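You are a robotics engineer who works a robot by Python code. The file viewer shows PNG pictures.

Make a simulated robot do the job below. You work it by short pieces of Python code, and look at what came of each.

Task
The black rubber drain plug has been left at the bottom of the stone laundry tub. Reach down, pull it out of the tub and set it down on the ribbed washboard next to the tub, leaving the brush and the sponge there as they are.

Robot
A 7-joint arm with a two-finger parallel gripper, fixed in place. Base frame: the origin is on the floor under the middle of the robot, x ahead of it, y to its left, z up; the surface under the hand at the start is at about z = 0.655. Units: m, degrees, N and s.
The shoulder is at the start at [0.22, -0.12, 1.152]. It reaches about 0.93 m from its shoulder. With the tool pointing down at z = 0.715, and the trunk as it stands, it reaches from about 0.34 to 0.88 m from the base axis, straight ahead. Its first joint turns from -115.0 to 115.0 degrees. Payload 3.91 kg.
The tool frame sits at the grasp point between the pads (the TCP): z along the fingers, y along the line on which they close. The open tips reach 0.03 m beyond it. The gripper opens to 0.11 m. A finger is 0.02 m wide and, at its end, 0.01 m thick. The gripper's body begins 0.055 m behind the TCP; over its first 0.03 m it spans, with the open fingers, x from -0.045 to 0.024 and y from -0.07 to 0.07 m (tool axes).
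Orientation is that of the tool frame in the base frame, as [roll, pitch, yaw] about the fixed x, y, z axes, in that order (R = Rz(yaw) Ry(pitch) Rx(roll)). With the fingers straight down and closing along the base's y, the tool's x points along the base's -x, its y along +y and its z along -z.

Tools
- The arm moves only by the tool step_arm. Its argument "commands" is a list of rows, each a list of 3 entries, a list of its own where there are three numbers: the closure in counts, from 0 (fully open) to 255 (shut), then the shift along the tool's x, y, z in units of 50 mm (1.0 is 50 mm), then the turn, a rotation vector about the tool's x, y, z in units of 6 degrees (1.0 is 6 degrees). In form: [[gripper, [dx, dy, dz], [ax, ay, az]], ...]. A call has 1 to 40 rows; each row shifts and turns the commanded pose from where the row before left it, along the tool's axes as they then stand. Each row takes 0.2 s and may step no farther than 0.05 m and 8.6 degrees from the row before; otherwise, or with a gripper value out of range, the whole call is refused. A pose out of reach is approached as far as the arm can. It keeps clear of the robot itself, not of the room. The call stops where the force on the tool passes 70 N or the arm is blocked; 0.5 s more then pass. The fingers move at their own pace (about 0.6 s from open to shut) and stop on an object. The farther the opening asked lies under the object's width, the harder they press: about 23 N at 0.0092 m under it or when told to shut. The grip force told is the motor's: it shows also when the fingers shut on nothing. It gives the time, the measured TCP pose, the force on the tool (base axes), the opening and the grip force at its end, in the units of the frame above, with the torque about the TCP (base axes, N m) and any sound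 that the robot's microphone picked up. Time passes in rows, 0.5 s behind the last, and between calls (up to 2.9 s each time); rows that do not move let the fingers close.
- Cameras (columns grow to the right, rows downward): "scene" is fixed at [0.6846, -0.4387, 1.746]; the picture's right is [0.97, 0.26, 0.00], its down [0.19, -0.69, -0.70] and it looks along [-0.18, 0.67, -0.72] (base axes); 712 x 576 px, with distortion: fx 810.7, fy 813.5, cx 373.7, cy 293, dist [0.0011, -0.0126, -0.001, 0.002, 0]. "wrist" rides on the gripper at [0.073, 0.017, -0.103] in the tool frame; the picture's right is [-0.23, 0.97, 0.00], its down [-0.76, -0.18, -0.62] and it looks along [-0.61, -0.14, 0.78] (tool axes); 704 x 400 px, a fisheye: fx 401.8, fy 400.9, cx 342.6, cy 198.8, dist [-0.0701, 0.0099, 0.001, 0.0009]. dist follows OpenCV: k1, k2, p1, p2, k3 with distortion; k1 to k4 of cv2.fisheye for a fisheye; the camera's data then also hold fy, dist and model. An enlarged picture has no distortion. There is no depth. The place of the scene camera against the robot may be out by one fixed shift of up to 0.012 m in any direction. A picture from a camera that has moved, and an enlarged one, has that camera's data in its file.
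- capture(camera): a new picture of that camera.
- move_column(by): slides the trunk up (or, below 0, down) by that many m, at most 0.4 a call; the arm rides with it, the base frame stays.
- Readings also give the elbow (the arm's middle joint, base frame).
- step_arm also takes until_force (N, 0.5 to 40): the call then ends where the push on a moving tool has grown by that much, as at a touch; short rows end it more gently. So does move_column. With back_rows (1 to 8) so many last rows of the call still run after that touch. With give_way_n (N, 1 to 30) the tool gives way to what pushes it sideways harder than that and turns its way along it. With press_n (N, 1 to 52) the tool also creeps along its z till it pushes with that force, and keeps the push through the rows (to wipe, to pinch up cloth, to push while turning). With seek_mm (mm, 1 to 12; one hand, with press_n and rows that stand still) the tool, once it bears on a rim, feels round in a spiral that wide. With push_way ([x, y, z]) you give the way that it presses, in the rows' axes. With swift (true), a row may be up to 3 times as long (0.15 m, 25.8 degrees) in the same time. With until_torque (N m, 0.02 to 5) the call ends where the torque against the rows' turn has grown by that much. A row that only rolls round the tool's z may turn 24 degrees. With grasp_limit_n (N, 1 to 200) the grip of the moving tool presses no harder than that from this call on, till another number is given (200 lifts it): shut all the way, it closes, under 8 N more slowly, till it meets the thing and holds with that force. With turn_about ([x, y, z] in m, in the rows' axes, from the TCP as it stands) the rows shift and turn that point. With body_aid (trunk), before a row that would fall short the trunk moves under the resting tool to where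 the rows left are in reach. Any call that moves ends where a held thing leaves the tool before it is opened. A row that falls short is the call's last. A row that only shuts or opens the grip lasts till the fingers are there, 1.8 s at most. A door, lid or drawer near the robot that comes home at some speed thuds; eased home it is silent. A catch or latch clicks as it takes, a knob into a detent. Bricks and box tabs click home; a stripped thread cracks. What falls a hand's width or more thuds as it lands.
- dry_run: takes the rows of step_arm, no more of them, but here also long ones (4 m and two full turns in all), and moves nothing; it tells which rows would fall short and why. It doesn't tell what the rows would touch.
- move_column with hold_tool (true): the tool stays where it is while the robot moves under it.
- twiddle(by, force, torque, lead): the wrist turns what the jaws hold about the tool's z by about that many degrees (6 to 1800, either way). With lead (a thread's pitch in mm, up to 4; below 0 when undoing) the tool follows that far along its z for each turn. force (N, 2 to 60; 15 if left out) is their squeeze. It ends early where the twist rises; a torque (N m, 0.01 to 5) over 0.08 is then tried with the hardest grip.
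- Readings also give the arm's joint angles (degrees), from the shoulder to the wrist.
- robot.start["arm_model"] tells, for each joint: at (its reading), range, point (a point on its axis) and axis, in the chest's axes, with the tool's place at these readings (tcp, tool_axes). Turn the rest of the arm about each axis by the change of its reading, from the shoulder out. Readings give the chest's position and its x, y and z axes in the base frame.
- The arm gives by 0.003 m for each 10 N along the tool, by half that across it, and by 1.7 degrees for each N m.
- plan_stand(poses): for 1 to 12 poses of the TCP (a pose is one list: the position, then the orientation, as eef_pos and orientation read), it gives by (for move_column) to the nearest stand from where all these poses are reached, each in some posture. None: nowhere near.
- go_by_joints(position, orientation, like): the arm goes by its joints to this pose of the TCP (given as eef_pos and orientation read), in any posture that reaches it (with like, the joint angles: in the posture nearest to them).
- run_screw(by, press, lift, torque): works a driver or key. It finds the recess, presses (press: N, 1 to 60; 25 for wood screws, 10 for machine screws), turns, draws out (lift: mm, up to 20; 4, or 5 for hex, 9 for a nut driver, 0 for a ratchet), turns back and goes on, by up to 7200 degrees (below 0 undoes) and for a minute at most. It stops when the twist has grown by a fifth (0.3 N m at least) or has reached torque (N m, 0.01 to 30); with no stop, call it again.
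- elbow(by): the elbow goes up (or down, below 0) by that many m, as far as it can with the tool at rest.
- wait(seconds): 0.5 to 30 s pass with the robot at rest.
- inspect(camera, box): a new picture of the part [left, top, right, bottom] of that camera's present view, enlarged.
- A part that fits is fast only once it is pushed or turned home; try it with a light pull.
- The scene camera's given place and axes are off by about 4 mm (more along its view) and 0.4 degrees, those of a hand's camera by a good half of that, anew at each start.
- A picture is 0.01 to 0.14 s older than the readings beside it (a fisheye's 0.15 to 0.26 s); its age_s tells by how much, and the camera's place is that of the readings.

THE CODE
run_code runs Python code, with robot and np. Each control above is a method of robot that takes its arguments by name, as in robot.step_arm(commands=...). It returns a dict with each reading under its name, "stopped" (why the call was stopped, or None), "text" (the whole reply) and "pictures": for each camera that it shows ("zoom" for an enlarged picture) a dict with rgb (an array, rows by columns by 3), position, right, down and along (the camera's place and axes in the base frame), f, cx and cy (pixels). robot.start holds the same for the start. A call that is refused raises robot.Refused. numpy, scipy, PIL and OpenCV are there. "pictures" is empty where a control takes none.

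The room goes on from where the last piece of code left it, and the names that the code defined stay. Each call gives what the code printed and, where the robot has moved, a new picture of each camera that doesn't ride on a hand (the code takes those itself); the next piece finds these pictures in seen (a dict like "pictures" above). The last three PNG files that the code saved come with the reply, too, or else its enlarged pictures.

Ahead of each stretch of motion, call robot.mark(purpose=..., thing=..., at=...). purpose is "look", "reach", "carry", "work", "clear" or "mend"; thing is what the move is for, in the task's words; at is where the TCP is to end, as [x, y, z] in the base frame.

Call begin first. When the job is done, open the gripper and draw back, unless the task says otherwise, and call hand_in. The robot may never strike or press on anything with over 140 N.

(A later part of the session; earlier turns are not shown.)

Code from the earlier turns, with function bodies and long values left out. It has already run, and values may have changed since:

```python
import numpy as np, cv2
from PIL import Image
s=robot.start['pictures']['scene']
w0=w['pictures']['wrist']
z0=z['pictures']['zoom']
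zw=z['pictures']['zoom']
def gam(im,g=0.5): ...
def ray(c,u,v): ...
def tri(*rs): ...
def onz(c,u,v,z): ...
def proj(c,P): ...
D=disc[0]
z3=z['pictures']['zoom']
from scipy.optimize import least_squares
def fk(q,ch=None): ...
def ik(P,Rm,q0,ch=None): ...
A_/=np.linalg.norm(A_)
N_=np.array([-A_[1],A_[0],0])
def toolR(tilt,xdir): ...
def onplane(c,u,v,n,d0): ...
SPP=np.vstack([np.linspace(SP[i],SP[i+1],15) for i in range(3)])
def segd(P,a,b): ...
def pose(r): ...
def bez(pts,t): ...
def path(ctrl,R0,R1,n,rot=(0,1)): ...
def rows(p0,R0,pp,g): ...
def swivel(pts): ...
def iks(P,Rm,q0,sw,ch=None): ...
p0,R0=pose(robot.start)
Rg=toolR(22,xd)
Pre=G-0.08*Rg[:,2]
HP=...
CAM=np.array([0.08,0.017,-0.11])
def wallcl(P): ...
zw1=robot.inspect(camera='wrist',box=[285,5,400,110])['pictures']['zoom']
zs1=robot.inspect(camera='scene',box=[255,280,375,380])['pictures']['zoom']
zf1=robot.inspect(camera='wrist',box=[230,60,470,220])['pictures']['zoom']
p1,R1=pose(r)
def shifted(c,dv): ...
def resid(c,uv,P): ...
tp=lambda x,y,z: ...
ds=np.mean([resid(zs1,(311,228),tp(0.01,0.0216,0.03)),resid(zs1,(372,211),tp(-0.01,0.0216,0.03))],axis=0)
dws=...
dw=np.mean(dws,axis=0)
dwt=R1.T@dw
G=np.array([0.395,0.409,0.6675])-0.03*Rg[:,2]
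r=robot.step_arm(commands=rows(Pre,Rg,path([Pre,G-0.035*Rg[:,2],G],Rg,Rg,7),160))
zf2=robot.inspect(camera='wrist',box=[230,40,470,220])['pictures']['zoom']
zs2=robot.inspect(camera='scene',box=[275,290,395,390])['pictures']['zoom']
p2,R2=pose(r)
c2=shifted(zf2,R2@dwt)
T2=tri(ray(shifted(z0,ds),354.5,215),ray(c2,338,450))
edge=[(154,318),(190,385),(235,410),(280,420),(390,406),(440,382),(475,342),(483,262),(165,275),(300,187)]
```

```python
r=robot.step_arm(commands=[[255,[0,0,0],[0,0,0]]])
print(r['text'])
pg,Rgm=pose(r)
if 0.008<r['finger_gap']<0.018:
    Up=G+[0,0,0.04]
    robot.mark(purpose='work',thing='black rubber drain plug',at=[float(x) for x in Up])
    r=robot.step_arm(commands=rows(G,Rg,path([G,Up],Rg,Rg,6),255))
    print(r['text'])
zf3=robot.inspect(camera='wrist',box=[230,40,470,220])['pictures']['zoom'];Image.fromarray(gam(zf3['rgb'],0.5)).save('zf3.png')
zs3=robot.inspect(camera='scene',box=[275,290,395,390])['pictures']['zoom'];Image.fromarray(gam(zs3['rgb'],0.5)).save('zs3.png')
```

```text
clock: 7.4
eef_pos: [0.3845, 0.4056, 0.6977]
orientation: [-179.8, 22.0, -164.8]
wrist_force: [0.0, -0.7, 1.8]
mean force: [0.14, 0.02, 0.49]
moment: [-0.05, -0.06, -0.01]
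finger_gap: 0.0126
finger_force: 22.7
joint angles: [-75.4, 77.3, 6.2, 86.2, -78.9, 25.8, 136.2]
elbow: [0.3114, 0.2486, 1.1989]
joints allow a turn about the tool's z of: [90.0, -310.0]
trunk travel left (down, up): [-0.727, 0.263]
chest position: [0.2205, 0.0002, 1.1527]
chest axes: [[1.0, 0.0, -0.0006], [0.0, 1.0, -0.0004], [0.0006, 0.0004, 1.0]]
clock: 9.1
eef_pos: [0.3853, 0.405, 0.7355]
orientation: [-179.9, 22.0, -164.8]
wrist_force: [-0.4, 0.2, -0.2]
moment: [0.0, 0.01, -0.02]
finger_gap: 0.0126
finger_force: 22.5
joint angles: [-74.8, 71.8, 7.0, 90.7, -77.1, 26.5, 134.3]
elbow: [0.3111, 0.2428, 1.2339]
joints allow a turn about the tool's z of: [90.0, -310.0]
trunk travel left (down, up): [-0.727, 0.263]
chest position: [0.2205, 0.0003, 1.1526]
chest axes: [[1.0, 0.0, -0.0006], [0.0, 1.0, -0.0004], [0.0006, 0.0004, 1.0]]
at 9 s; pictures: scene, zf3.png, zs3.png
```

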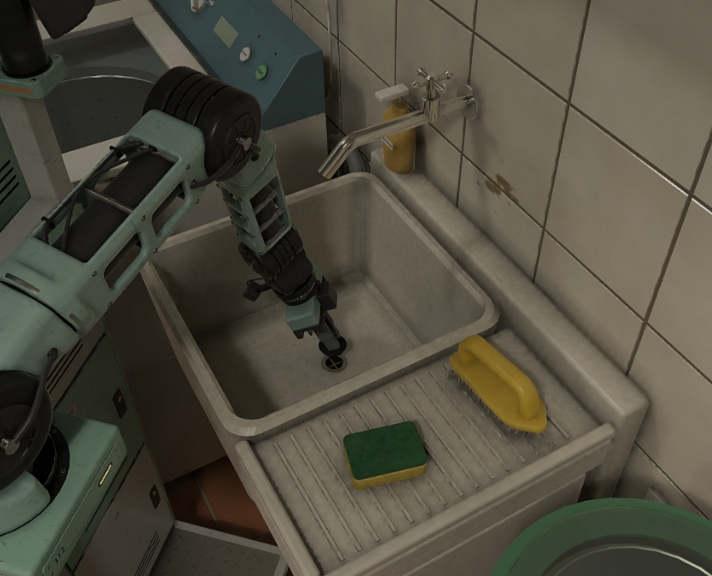

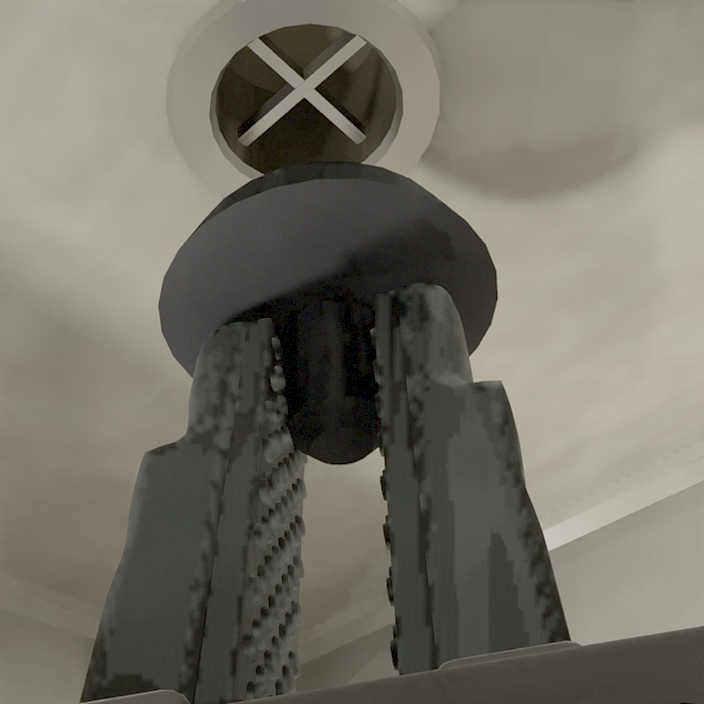

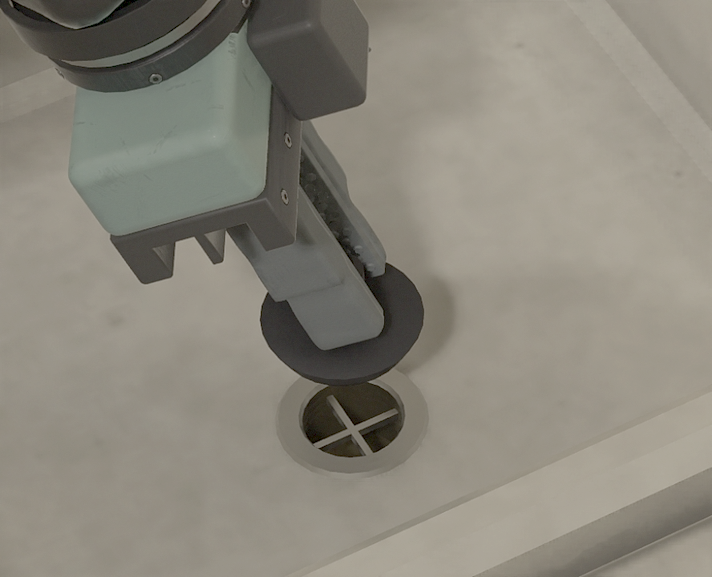

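```python
z3c=shifted(z3,ds);w0c=shifted(w0,R0@dwt);sc=shifted(s,ds)
for a,b in (((82,298),(190/2,381/2)),((111,282),(222/2,392/2)),((199,503),(179/2,535/2))): print(tri(ray(z3c,*a),ray(w0c,*b)))
zb=0.845
ends=[(199,503),(232,488),(265,471),(295,454),(325,437),(355,421),(385,405),(413,390),(441,375),(469,360),(496,345),(523,330),(550,316),(577,302),(603,288)]
print([round(float(onz(z3c,*e,zb)@N_),4) for e in ends],[round(float(onz(z3c,*e,zb)@A_),3) for e in ends[::4]])
st=[(82,298),(111,282),(140,269),(168,256),(197,243),(224,230),(252,218),(279,206),(305,194),(331,181),(357,169)]
print([round(float(onz(z3c,*e,zb)@N_),4) for e in st],[round(float(onz(z3c,*e,zb)@A_),3) for e in st[::4]])
for n,e,zz in (('sp',(328,259),zb+0.03),('sp',(351,328),zb+0.03),('sp',(349,349),zb),('br',(390,180),zb),('br',(440,235),zb),('br',(490,278),zb)):
    P=onz(z3c,*e,zz);print(n,P,P@A_,P@N_)
qn=np.array(r['joint angles']);print('swivel',swivel(fk(qn)[2]))
zb1=robot.inspect(camera='scene',box=[370,340,520,470])['pictures']['zoom'];Image.fromarray(gam(zb1['rgb'],0.7)).save('zb1.png')
```

```text
(array([0.4117, 0.1077, 0.8488]), [0.0004, 0.0004])
(array([0.4272, 0.1277, 0.847 ]), [0.0005, 0.0005])
(array([ 0.5435, -0.0201,  0.8477]), [0.0041, 0.0041])
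[0.3565, 0.3805, 0.4056, 0.4294, 0.4537, 0.478, 0.5027, 0.5262, 0.55, 0.5743, 0.5983, 0.6228, 0.6471, 0.6718, 0.6963] [0.406, 0.409, 0.411, 0.413]
[0.3621, 0.3869, 0.4108, 0.4345, 0.4591, 0.4829, 0.5071, 0.5311, 0.5547, 0.5793, 0.6036] [0.222, 0.223, 0.226]
sp [0.5813 0.1701 0.875 ] 0.3041462958912925 0.5237379286088676
sp [0.6101 0.1174 0.875 ] 0.3614320310177242 0.5053809026685436
sp [0.6098 0.119  0.845 ] 0.36004953959524594 0.5062837311038931
br [0.6076 0.2774 0.845 ] 0.24935771693170503 0.6196690928393787
br [0.6552 0.235  0.845 ] 0.3130225321868772 0.6216836751598287
br [0.6981 0.2059 0.845 ] 0.36421501237182535 0.6301235047512036
swivel 7.2499180440421025
at 9 s; pictures: zb1.png
```

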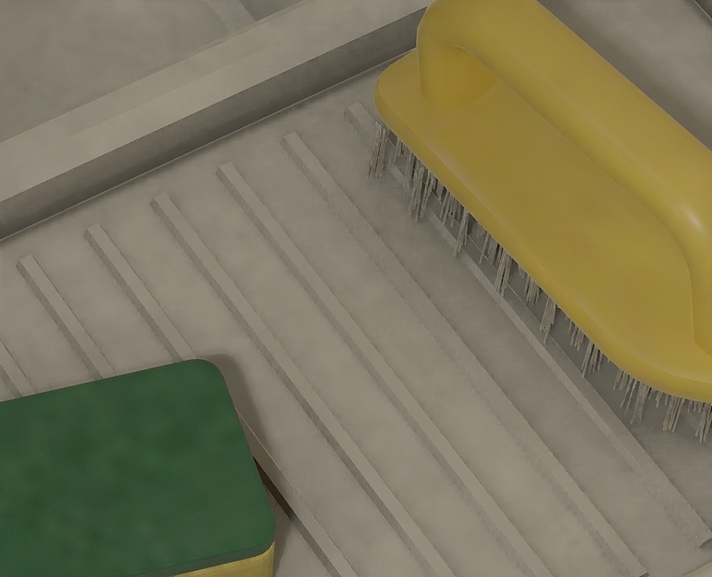

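```python
xd2=np.array([-np.cos(np.radians(-10)),-np.sin(np.radians(-10)),0]);Rp=toolR(22,xd2)
PL=0.345*A_+0.563*N_
Hov=PL+0.0083*xd2+[0,0,0.925]
ctrl=[Up,np.array([0.35,0.33,0.87]),np.array([0.35,0.23,1.04]),Hov+[-0.03,0.01,0.10],Hov]
pp=path(ctrl,Rg,Rp,22,(0.3,0.95))
q=qn.copy()
for P,R in pp:
    q=iks(P,R,q,7.5);_,_,pts=fk(q);H=HP@R.T+P
    print(P,'a,n',np.round([(P-D)@A_,(P-D)@N_],3),'arm-spout %.3f hand-spout %.3f cam-wall %.3f plug-wall %.3f hand-wall %.3f'%(min(segd(SPP,pts[5],pts[4]),segd(SPP,pts[5],P)),np.linalg.norm(H[:,None]-SPP[None],axis=2).min(),wallcl(P+R@CAM),wallcl(P+[0.008,0,-0.05]),min(wallcl(h) for h in H)),q.round(0))
print(robot.dry_run(commands=rows(Up,Rg,pp,255))['text'])
```

```text
[0.3836 0.4048 0.7377] a,n [ 0.001 -0.006] arm-spout 0.095 hand-spout 0.177 cam-wall 0.108 plug-wall 0.154 hand-wall 0.095 [-75.  71.   7.  91. -78.  27. 135.]
[0.3819 0.4008 0.7446] a,n [ 0.003 -0.01 ] arm-spout 0.097 hand-spout 0.169 cam-wall 0.111 plug-wall 0.159 hand-wall 0.097 [-75.  70.   7.  93. -78.  27. 136.]
[0.3793 0.3943 0.7561] a,n [ 0.005 -0.017] arm-spout 0.100 hand-spout 0.157 cam-wall 0.115 plug-wall 0.158 hand-wall 0.102 [-75.  68.   7.  96. -79.  27. 137.]
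[0.3762 0.3852 0.772 ] a,n [ 0.009 -0.025] arm-spout 0.105 hand-spout 0.141 cam-wall 0.114 plug-wall 0.155 hand-wall 0.102 [-75.  66.   8.  99. -81.  27. 139.]
[0.3732 0.3737 0.7918] a,n [ 0.015 -0.036] arm-spout 0.110 hand-spout 0.121 cam-wall 0.106 plug-wall 0.152 hand-wall 0.098 [-74.  62.   8. 103. -82.  27. 141.]
[0.371  0.3599 0.8152] a,n [ 0.023 -0.047] arm-spout 0.117 hand-spout 0.099 cam-wall 0.095 plug-wall 0.146 hand-wall 0.090 [-74.  58.   8. 108. -83.  27. 142.]
[0.3707 0.3439 0.8416] a,n [ 0.034 -0.059] arm-spout 0.124 hand-spout 0.079 cam-wall 9.000 plug-wall 0.138 hand-wall 0.100 [-73.  54.   9. 112. -83.  27. 142.]
[0.3735 0.3259 0.8701] a,n [ 0.048 -0.07 ] arm-spout 0.126 hand-spout 0.068 cam-wall 9.000 plug-wall 0.126 hand-wall 9.000 [-71.  49.  10. 117. -83.  27. 142.]
[0.3809 0.3062 0.8994] a,n [ 0.067 -0.08 ] arm-spout 0.129 hand-spout 0.072 cam-wall 9.000 plug-wall 0.110 hand-wall 9.000 [-69.  44.  11. 121. -80.  28. 140.]
[0.3942 0.2854 0.9278] a,n [ 0.091 -0.085] arm-spout 0.136 hand-spout 0.062 cam-wall 9.000 plug-wall 0.087 hand-wall 9.000 [-66.  39.  12. 124. -76.  28. 136.]
[0.4142 0.2644 0.953 ] a,n [ 0.12  -0.087] arm-spout 0.148 hand-spout 0.078 cam-wall 9.000 plug-wall 9.000 hand-wall 9.000 [-61.  34.  13. 127. -72.  29. 132.]
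[0.4405 0.2446 0.9727] a,n [ 0.153 -0.083] arm-spout 0.166 hand-spout 0.098 cam-wall 9.000 plug-wall 9.000 hand-wall 9.000 [-56.  31.  15. 128. -69.  29. 127.]
[0.4712 0.2269 0.9854] a,n [ 0.187 -0.075] arm-spout 0.188 hand-spout 0.115 cam-wall 9.000 plug-wall 9.000 hand-wall 9.000 [-50.  29.  16. 128. -67.  29. 122.]
[0.5035 0.2119 0.9908] a,n [ 0.221 -0.063] arm-spout 0.211 hand-spout 0.140 cam-wall 9.000 plug-wall 9.000 hand-wall 9.000 [-45.  29.  16. 127. -65.  29. 118.]
[0.5351 0.1998 0.9896] a,n [ 0.252 -0.05 ] arm-spout 0.233 hand-spout 0.166 cam-wall 9.000 plug-wall 9.000 hand-wall 9.000 [-41.  30.  15. 125. -65.  29. 115.]
[0.5637 0.1903 0.983 ] a,n [ 0.279 -0.038] arm-spout 0.251 hand-spout 0.192 cam-wall 9.000 plug-wall 9.000 hand-wall 9.000 [-38.  32.  14. 123. -65.  28. 113.]
[0.5878 0.1833 0.9725] a,n [ 0.302 -0.026] arm-spout 0.265 hand-spout 0.215 cam-wall 9.000 plug-wall 9.000 hand-wall 9.000 [-36.  34.  13. 120. -65.  28. 113.]
[0.6063 0.1782 0.9596] a,n [ 0.319 -0.017] arm-spout 0.274 hand-spout 0.235 cam-wall 9.000 plug-wall 9.000 hand-wall 9.000 [-35.  37.  13. 118. -66.  27. 113.]
[0.6187 0.175  0.9464] a,n [ 0.33  -0.011] arm-spout 0.279 hand-spout 0.249 cam-wall 9.000 plug-wall -0.152 hand-wall 9.000 [-34.  39.  12. 116. -68.  27. 115.]
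[0.6257 0.1731 0.9351] a,n [ 0.336 -0.007] arm-spout 0.282 hand-spout 0.258 cam-wall 9.000 plug-wall -0.158 hand-wall 9.000 [-34.  41.  12. 115. -70.  26. 116.]
[0.6289 0.1722 0.9276] a,n [ 0.339 -0.006] arm-spout 0.283 hand-spout 0.262 cam-wall 9.000 plug-wall -0.161 hand-wall 9.000 [-34.  42.  11. 115. -71.  26. 117.]
[0.6297 0.1719 0.925 ] a,n [ 0.34  -0.005] arm-spout 0.283 hand-spout 0.264 cam-wall 9.000 plug-wall -0.162 hand-wall 9.000 [-33.  42.  11. 115. -72.  26. 118.]
every row is in reach
at 9 s; pictures: scene
```

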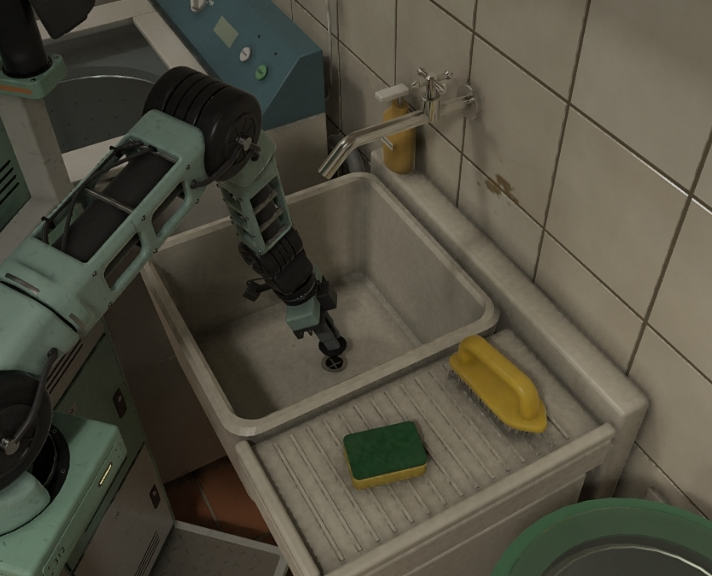

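```python
ctrl=[Up,np.array([0.348,0.315,0.865]),np.array([0.348,0.215,1.035]),Hov+[-0.03,0.01,0.09],Hov]
pp=path(ctrl,Rg,Rp,22,(0.3,0.95))
robot.mark(purpose='carry',thing='black rubber drain plug',at=[float(Hov[0]),float(Hov[1]),0.895])
r=robot.step_arm(commands=rows(Up,Rg,pp,255));print(r['text'])
w4=robot.capture(camera='wrist')['pictures']['wrist'];Image.fromarray(gam(w4['rgb'],0.7)).resize((1408,800),Image.LANCZOS).save('w4.png')
zf4=robot.inspect(camera='wrist',box=[200,0,500,220])['pictures']['zoom'];Image.fromarray(gam(zf4['rgb'],0.6)).save('zf4.png')
zs4=robot.inspect(camera='scene',box=[370,340,520,470])['pictures']['zoom'];Image.fromarray(gam(zs4['rgb'],0.6)).save('zs4.png')
```

```text
clock: 13.8
eef_pos: [0.6306, 0.1707, 0.9266]
orientation: [-180.0, 22.4, 169.8]
wrist_force: [0.0, -1.0, -0.3]
moment: [0.02, 0.03, 0.0]
finger_gap: 0.0126
finger_force: 23.5
joint angles: [-42.2, 41.4, 0.3, 115.2, -63.5, 20.1, 112.4]
elbow: [0.4298, 0.0673, 1.4129]
joints allow a turn about the tool's z of: [180.0, -290.0]
trunk travel left (down, up): [-0.727, 0.263]
chest position: [0.2199, 0.0005, 1.1511]
chest axes: [[1.0, 0.0, -0.0009], [0.0, 1.0, 0.0], [0.0009, 0.0, 1.0]]
at 14 s; pictures: scene, w4.png, zf4.png, zs4.png
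```

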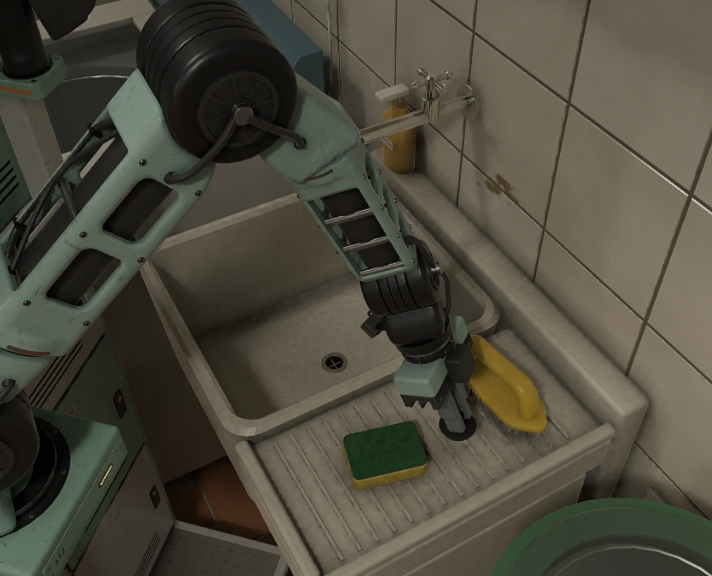

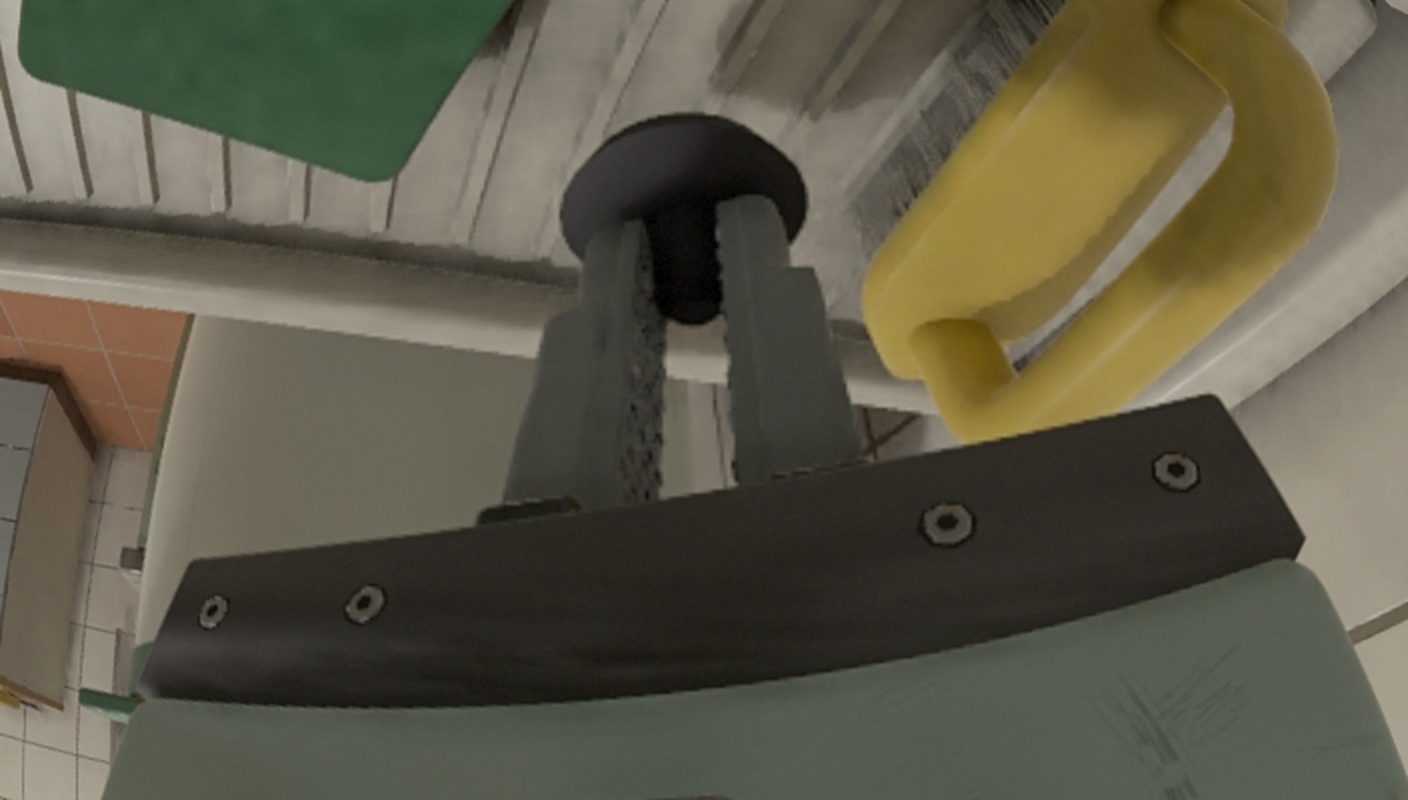

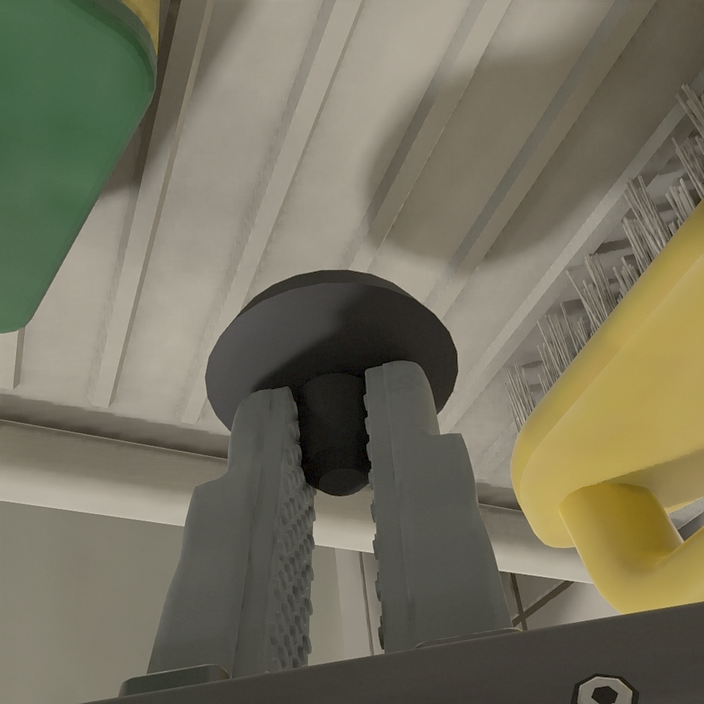

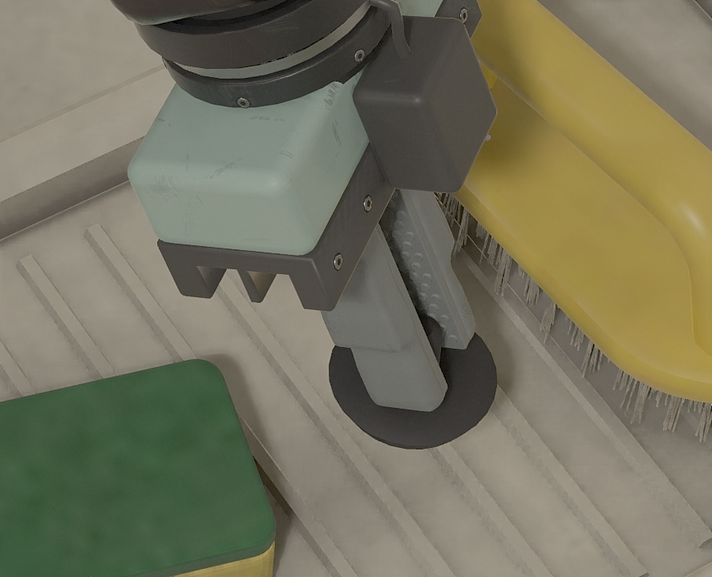

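```python
p4,R4=pose(r);c4=shifted(zf4,R4@dwt);w4c=shifted(w4,R4@dwt)
for uv in ((5,388),(101,405),(191,421)):
    best=min((tri(ray(z3c,*e),ray(c4,*uv))+(e,) for e in ends),key=lambda t:t[1][0]);print(best,best[0]@A_,best[0]@N_)
for zz in (0.845,0.849):
  for uv in ((196,15),(101,400),(345,10),(232,305),(495,10),(365,255),(635,10),(440,305),(680,115),(480,370)):
    P=onz(c4,*uv,zz);print(zz,uv,round(P@A_,4),round(P@N_,4))
edge=[(206,375),(216,408),(225,330),(280,295),(340,283),(400,292),(445,325),(457,362),(447,400)]
for zz in (0.888,0.891,0.894):
    E=np.array([onz(c4,*e,zz) for e in edge])[:,:2]
    sol=least_squares(lambda v:np.linalg.norm(E-v[:2],axis=1)-v[2],[0.64,0.17,0.024]);print(zz,sol.x,sol.x[:2]@A_[:2],sol.x[:2]@N_[:2])
for zz in (0.905,0.915,0.925,0.935): 
    P=onz(z3c,490,160,zz);Q=onz(w4c,1200/2,265/2,zz);print('handle',zz,P@A_,P@N_,Q@A_,Q@N_)
H=HP@R4.T+p4-[0,0,0.033];print(np.c_[H@A_,H@N_,H[:,2]][np.argsort(-H@N_)[:4]])
```

```text
(array([0.6444, 0.0787, 0.8509]), [0.0005, 0.0005], (385, 405)) 0.41285446757836225 0.500985440483149
(array([0.6609, 0.0956, 0.8506]), [0.0006, 0.0006], (413, 390)) 0.41325515474267865 0.5245961608598959
(array([0.6778, 0.1128, 0.8503]), [0.0008, 0.0008], (441, 375)) 0.4136413530802166 0.5486531056922004
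0.845 (196, 15) 0.3154 0.5286
0.845 (101, 400) 0.418 0.5255
0.845 (345, 10) 0.3063 0.5528
0.845 (232, 305) 0.3755 0.5511
0.845 (495, 10) 0.2977 0.5781
0.845 (365, 255) 0.3524 0.5765
0.845 (635, 10) 0.2894 0.6024
0.845 (440, 305) 0.3606 0.6006
0.845 (680, 115) 0.3021 0.6246
0.845 (480, 370) 0.3782 0.6226
0.849 (196, 15) 0.3135 0.5282
0.849 (101, 400) 0.4134 0.5251
0.849 (345, 10) 0.3047 0.5518
0.849 (232, 305) 0.372 0.55
0.849 (495, 10) 0.2963 0.5764
0.849 (365, 255) 0.3496 0.5748
0.849 (635, 10) 0.2882 0.6
0.849 (440, 305) 0.3576 0.5983
0.849 (680, 115) 0.3006 0.6216
0.849 (480, 370) 0.3746 0.6197
0.888 [0.6436 0.1667 0.0247] 0.35168063028921803 0.5642071177297369
0.891 [0.6405 0.1677 0.024 ] 0.3487153266773152 0.5627674081256546
0.894 [0.6373 0.1687 0.0233] 0.34575002156241075 0.5613276970068943
handle 0.905 0.30946639065959103 0.6637804199962336 0.30773690808542914 0.6743307403100595
handle 0.915 0.31531886222865824 0.6577866884122414 0.30083028254342253 0.6565542830523154
handle 0.925 0.32117133379772533 0.6517929568282493 0.29392365700141593 0.6387778257945714
handle 0.935 0.32702380536679254 0.6457992252442573 0.2870170314594094 0.6210013685368274
[[0.3183 0.628  0.9616]
 [0.3087 0.6217 0.9893]
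 [0.3544 0.5978 0.9942]
 [0.265  0.5929 0.9353]]
at 14 s; pictures: none, as the robot has not moved
```

```python
dz=np.cumsum([0.004,0.005,0.005,0.004,0.003,0.002]+[0.0012]*16)
r=robot.step_arm(commands=rows(Hov,Rp,[(Hov-[0,0,d],Rp) for d in dz],255),until_force=2.5);print(r['text'])
zf5=robot.inspect(camera='wrist',box=[200,0,500,220])['pictures']['zoom'];Image.fromarray(gam(zf5['rgb'],0.6)).save('zf5.png')
zs5=robot.inspect(camera='scene',box=[390,370,520,480])['pictures']['zoom'];Image.fromarray(gam(zs5['rgb'],0.6)).save('zs5.png')
```

```text
clock: 18.1
eef_pos: [0.6295, 0.173, 0.8919]
orientation: [179.9, 22.4, 169.8]
wrist_force: [0.6, -0.3, -0.1]
moment: [0.01, 0.02, 0.0]
finger_gap: 0.0126
finger_force: 22.6
joint angles: [-46.6, 46.3, -5.1, 114.2, -67.7, 15.5, 118.9]
elbow: [0.4307, 0.0955, 1.3885]
joints allow a turn about the tool's z of: [180.0, -300.0]
trunk travel left (down, up): [-0.727, 0.263]
chest position: [0.2199, 0.0005, 1.151]
chest axes: [[1.0, 0.0, -0.0009], [0.0, 1.0, 0.0], [0.0009, 0.0, 1.0]]
stopped in row 19: the force on the tool changed by as much as was asked; the commanded pose now lies on the row's line, as far along as the tool got
at 18 s; pictures: scene, zf5.png, zs5.png
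```

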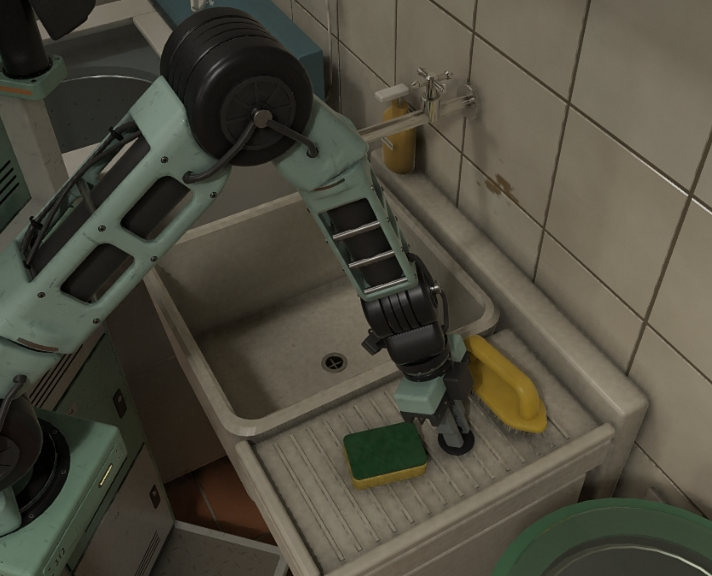

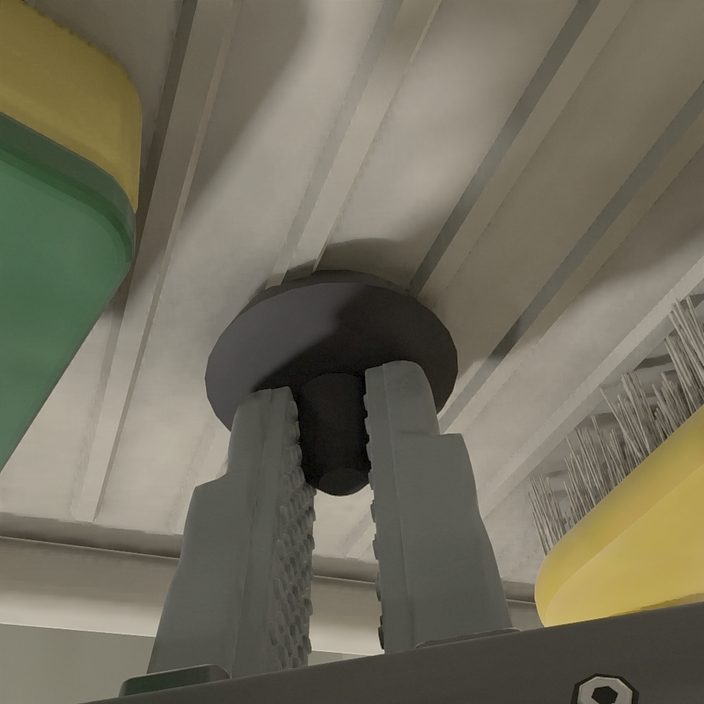

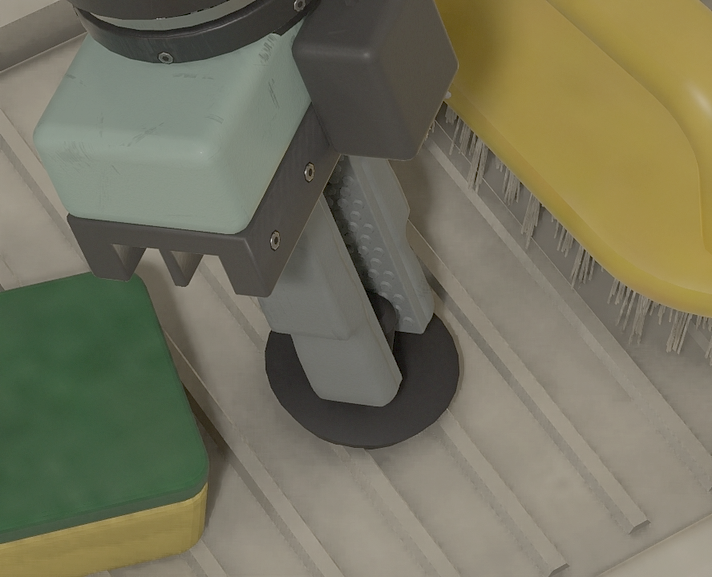

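```python
p5,R5=pose(r);End=p5+np.array([-0.04,-0.005,0.14])
robot.mark(purpose='clear',thing='black rubber drain plug',at=[float(x) for x in End])
robot.step_arm(commands=[[180,[0,0,0],[0,0,0]]])
r=robot.step_arm(commands=rows(p5,Rp,path([p5,p5+[-0.01,0,0.06],End],Rp,Rp,9),[180,180,180,180,180,140,70,0,0]));print(r['text'])
zs6=robot.inspect(camera='scene',box=[230,320,630,576])['pictures']['zoom'];Image.fromarray(gam(zs6['rgb'],0.7)).save('zs6.png')
Image.fromarray(np.clip(np.abs(zs6['rgb'].astype(int)-z3['rgb'].astype(int))*4,0,255).astype(np.uint8)).save('diff.png')
zs7=robot.inspect(camera='scene',box=[390,380,520,490])['pictures']['zoom'];Image.fromarray(gam(zs7['rgb'],0.6)).save('zs7.png')
```

```text
clock: 20.9
eef_pos: [0.5906, 0.167, 1.0323]
orientation: [-180.0, 22.1, 170.0]
wrist_force: [0.4, 0.6, 0.4]
moment: [0.04, 0.0, -0.03]
finger_gap: 0.1096
finger_force: 0.1
joint angles: [-37.7, 25.5, 9.6, 120.5, -48.6, 30.4, 97.7]
elbow: [0.3721, 0.0081, 1.4822]
joints allow a turn about the tool's z of: [150.0, -290.0]
trunk travel left (down, up): [-0.727, 0.263]
chest position: [0.2197, 0.0004, 1.1511]
chest axes: [[1.0, 0.0, -0.0008], [0.0, 1.0, 0.0001], [0.0008, -0.0001, 1.0]]
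at 21 s; pictures: scene, zs6.png, diff.png, zs7.png
```

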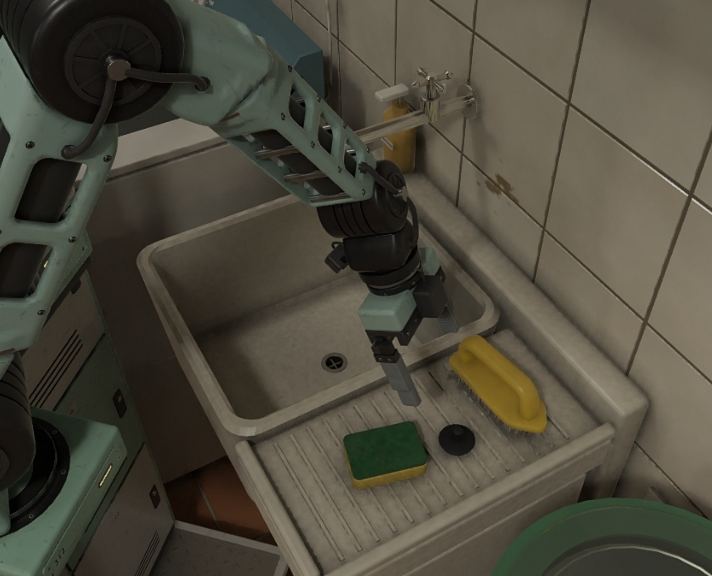

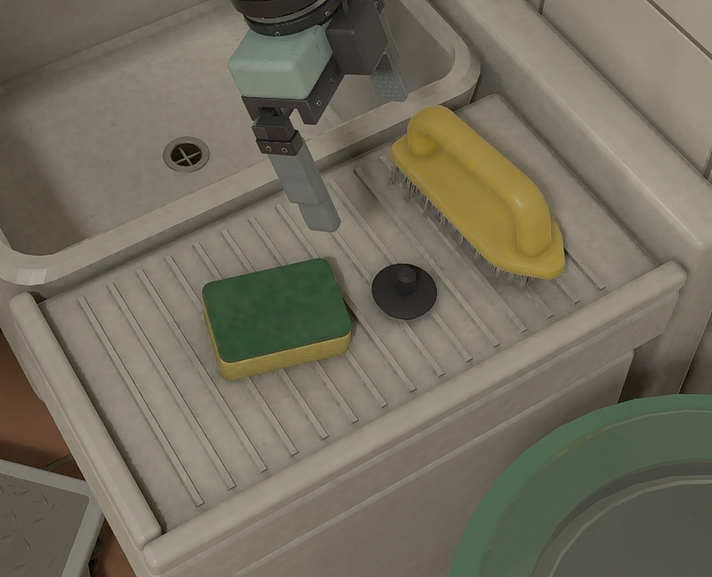

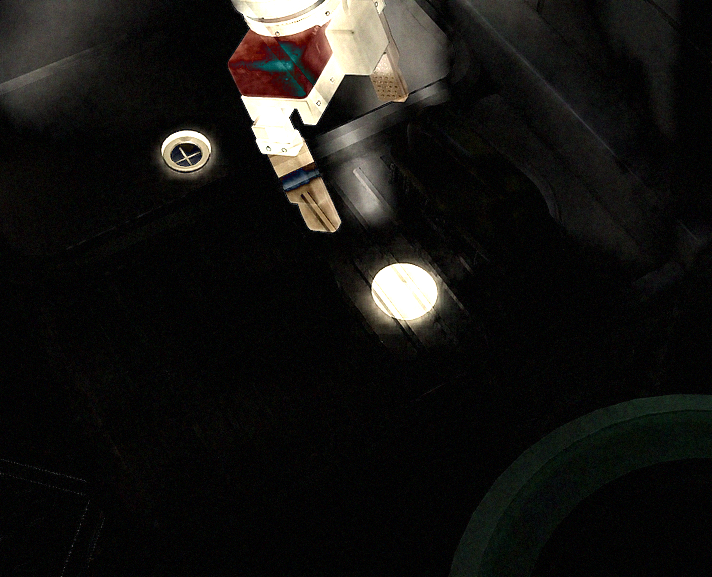

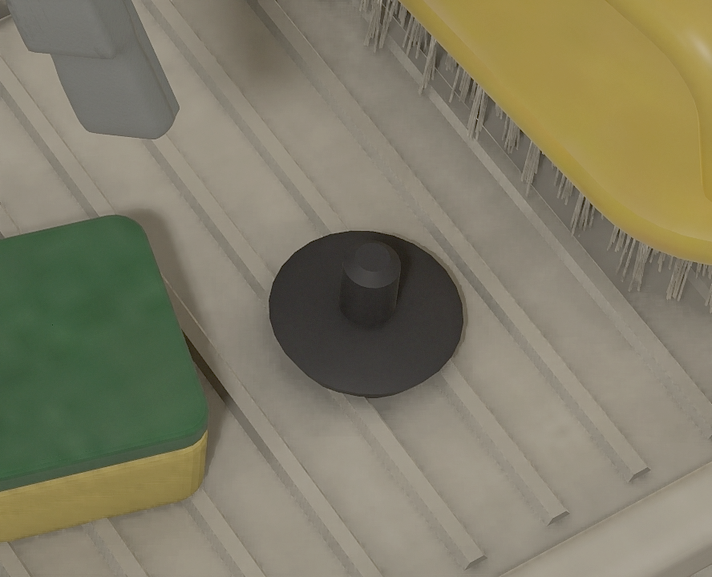

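Request:
hand_in()

```text
Handed in.
```

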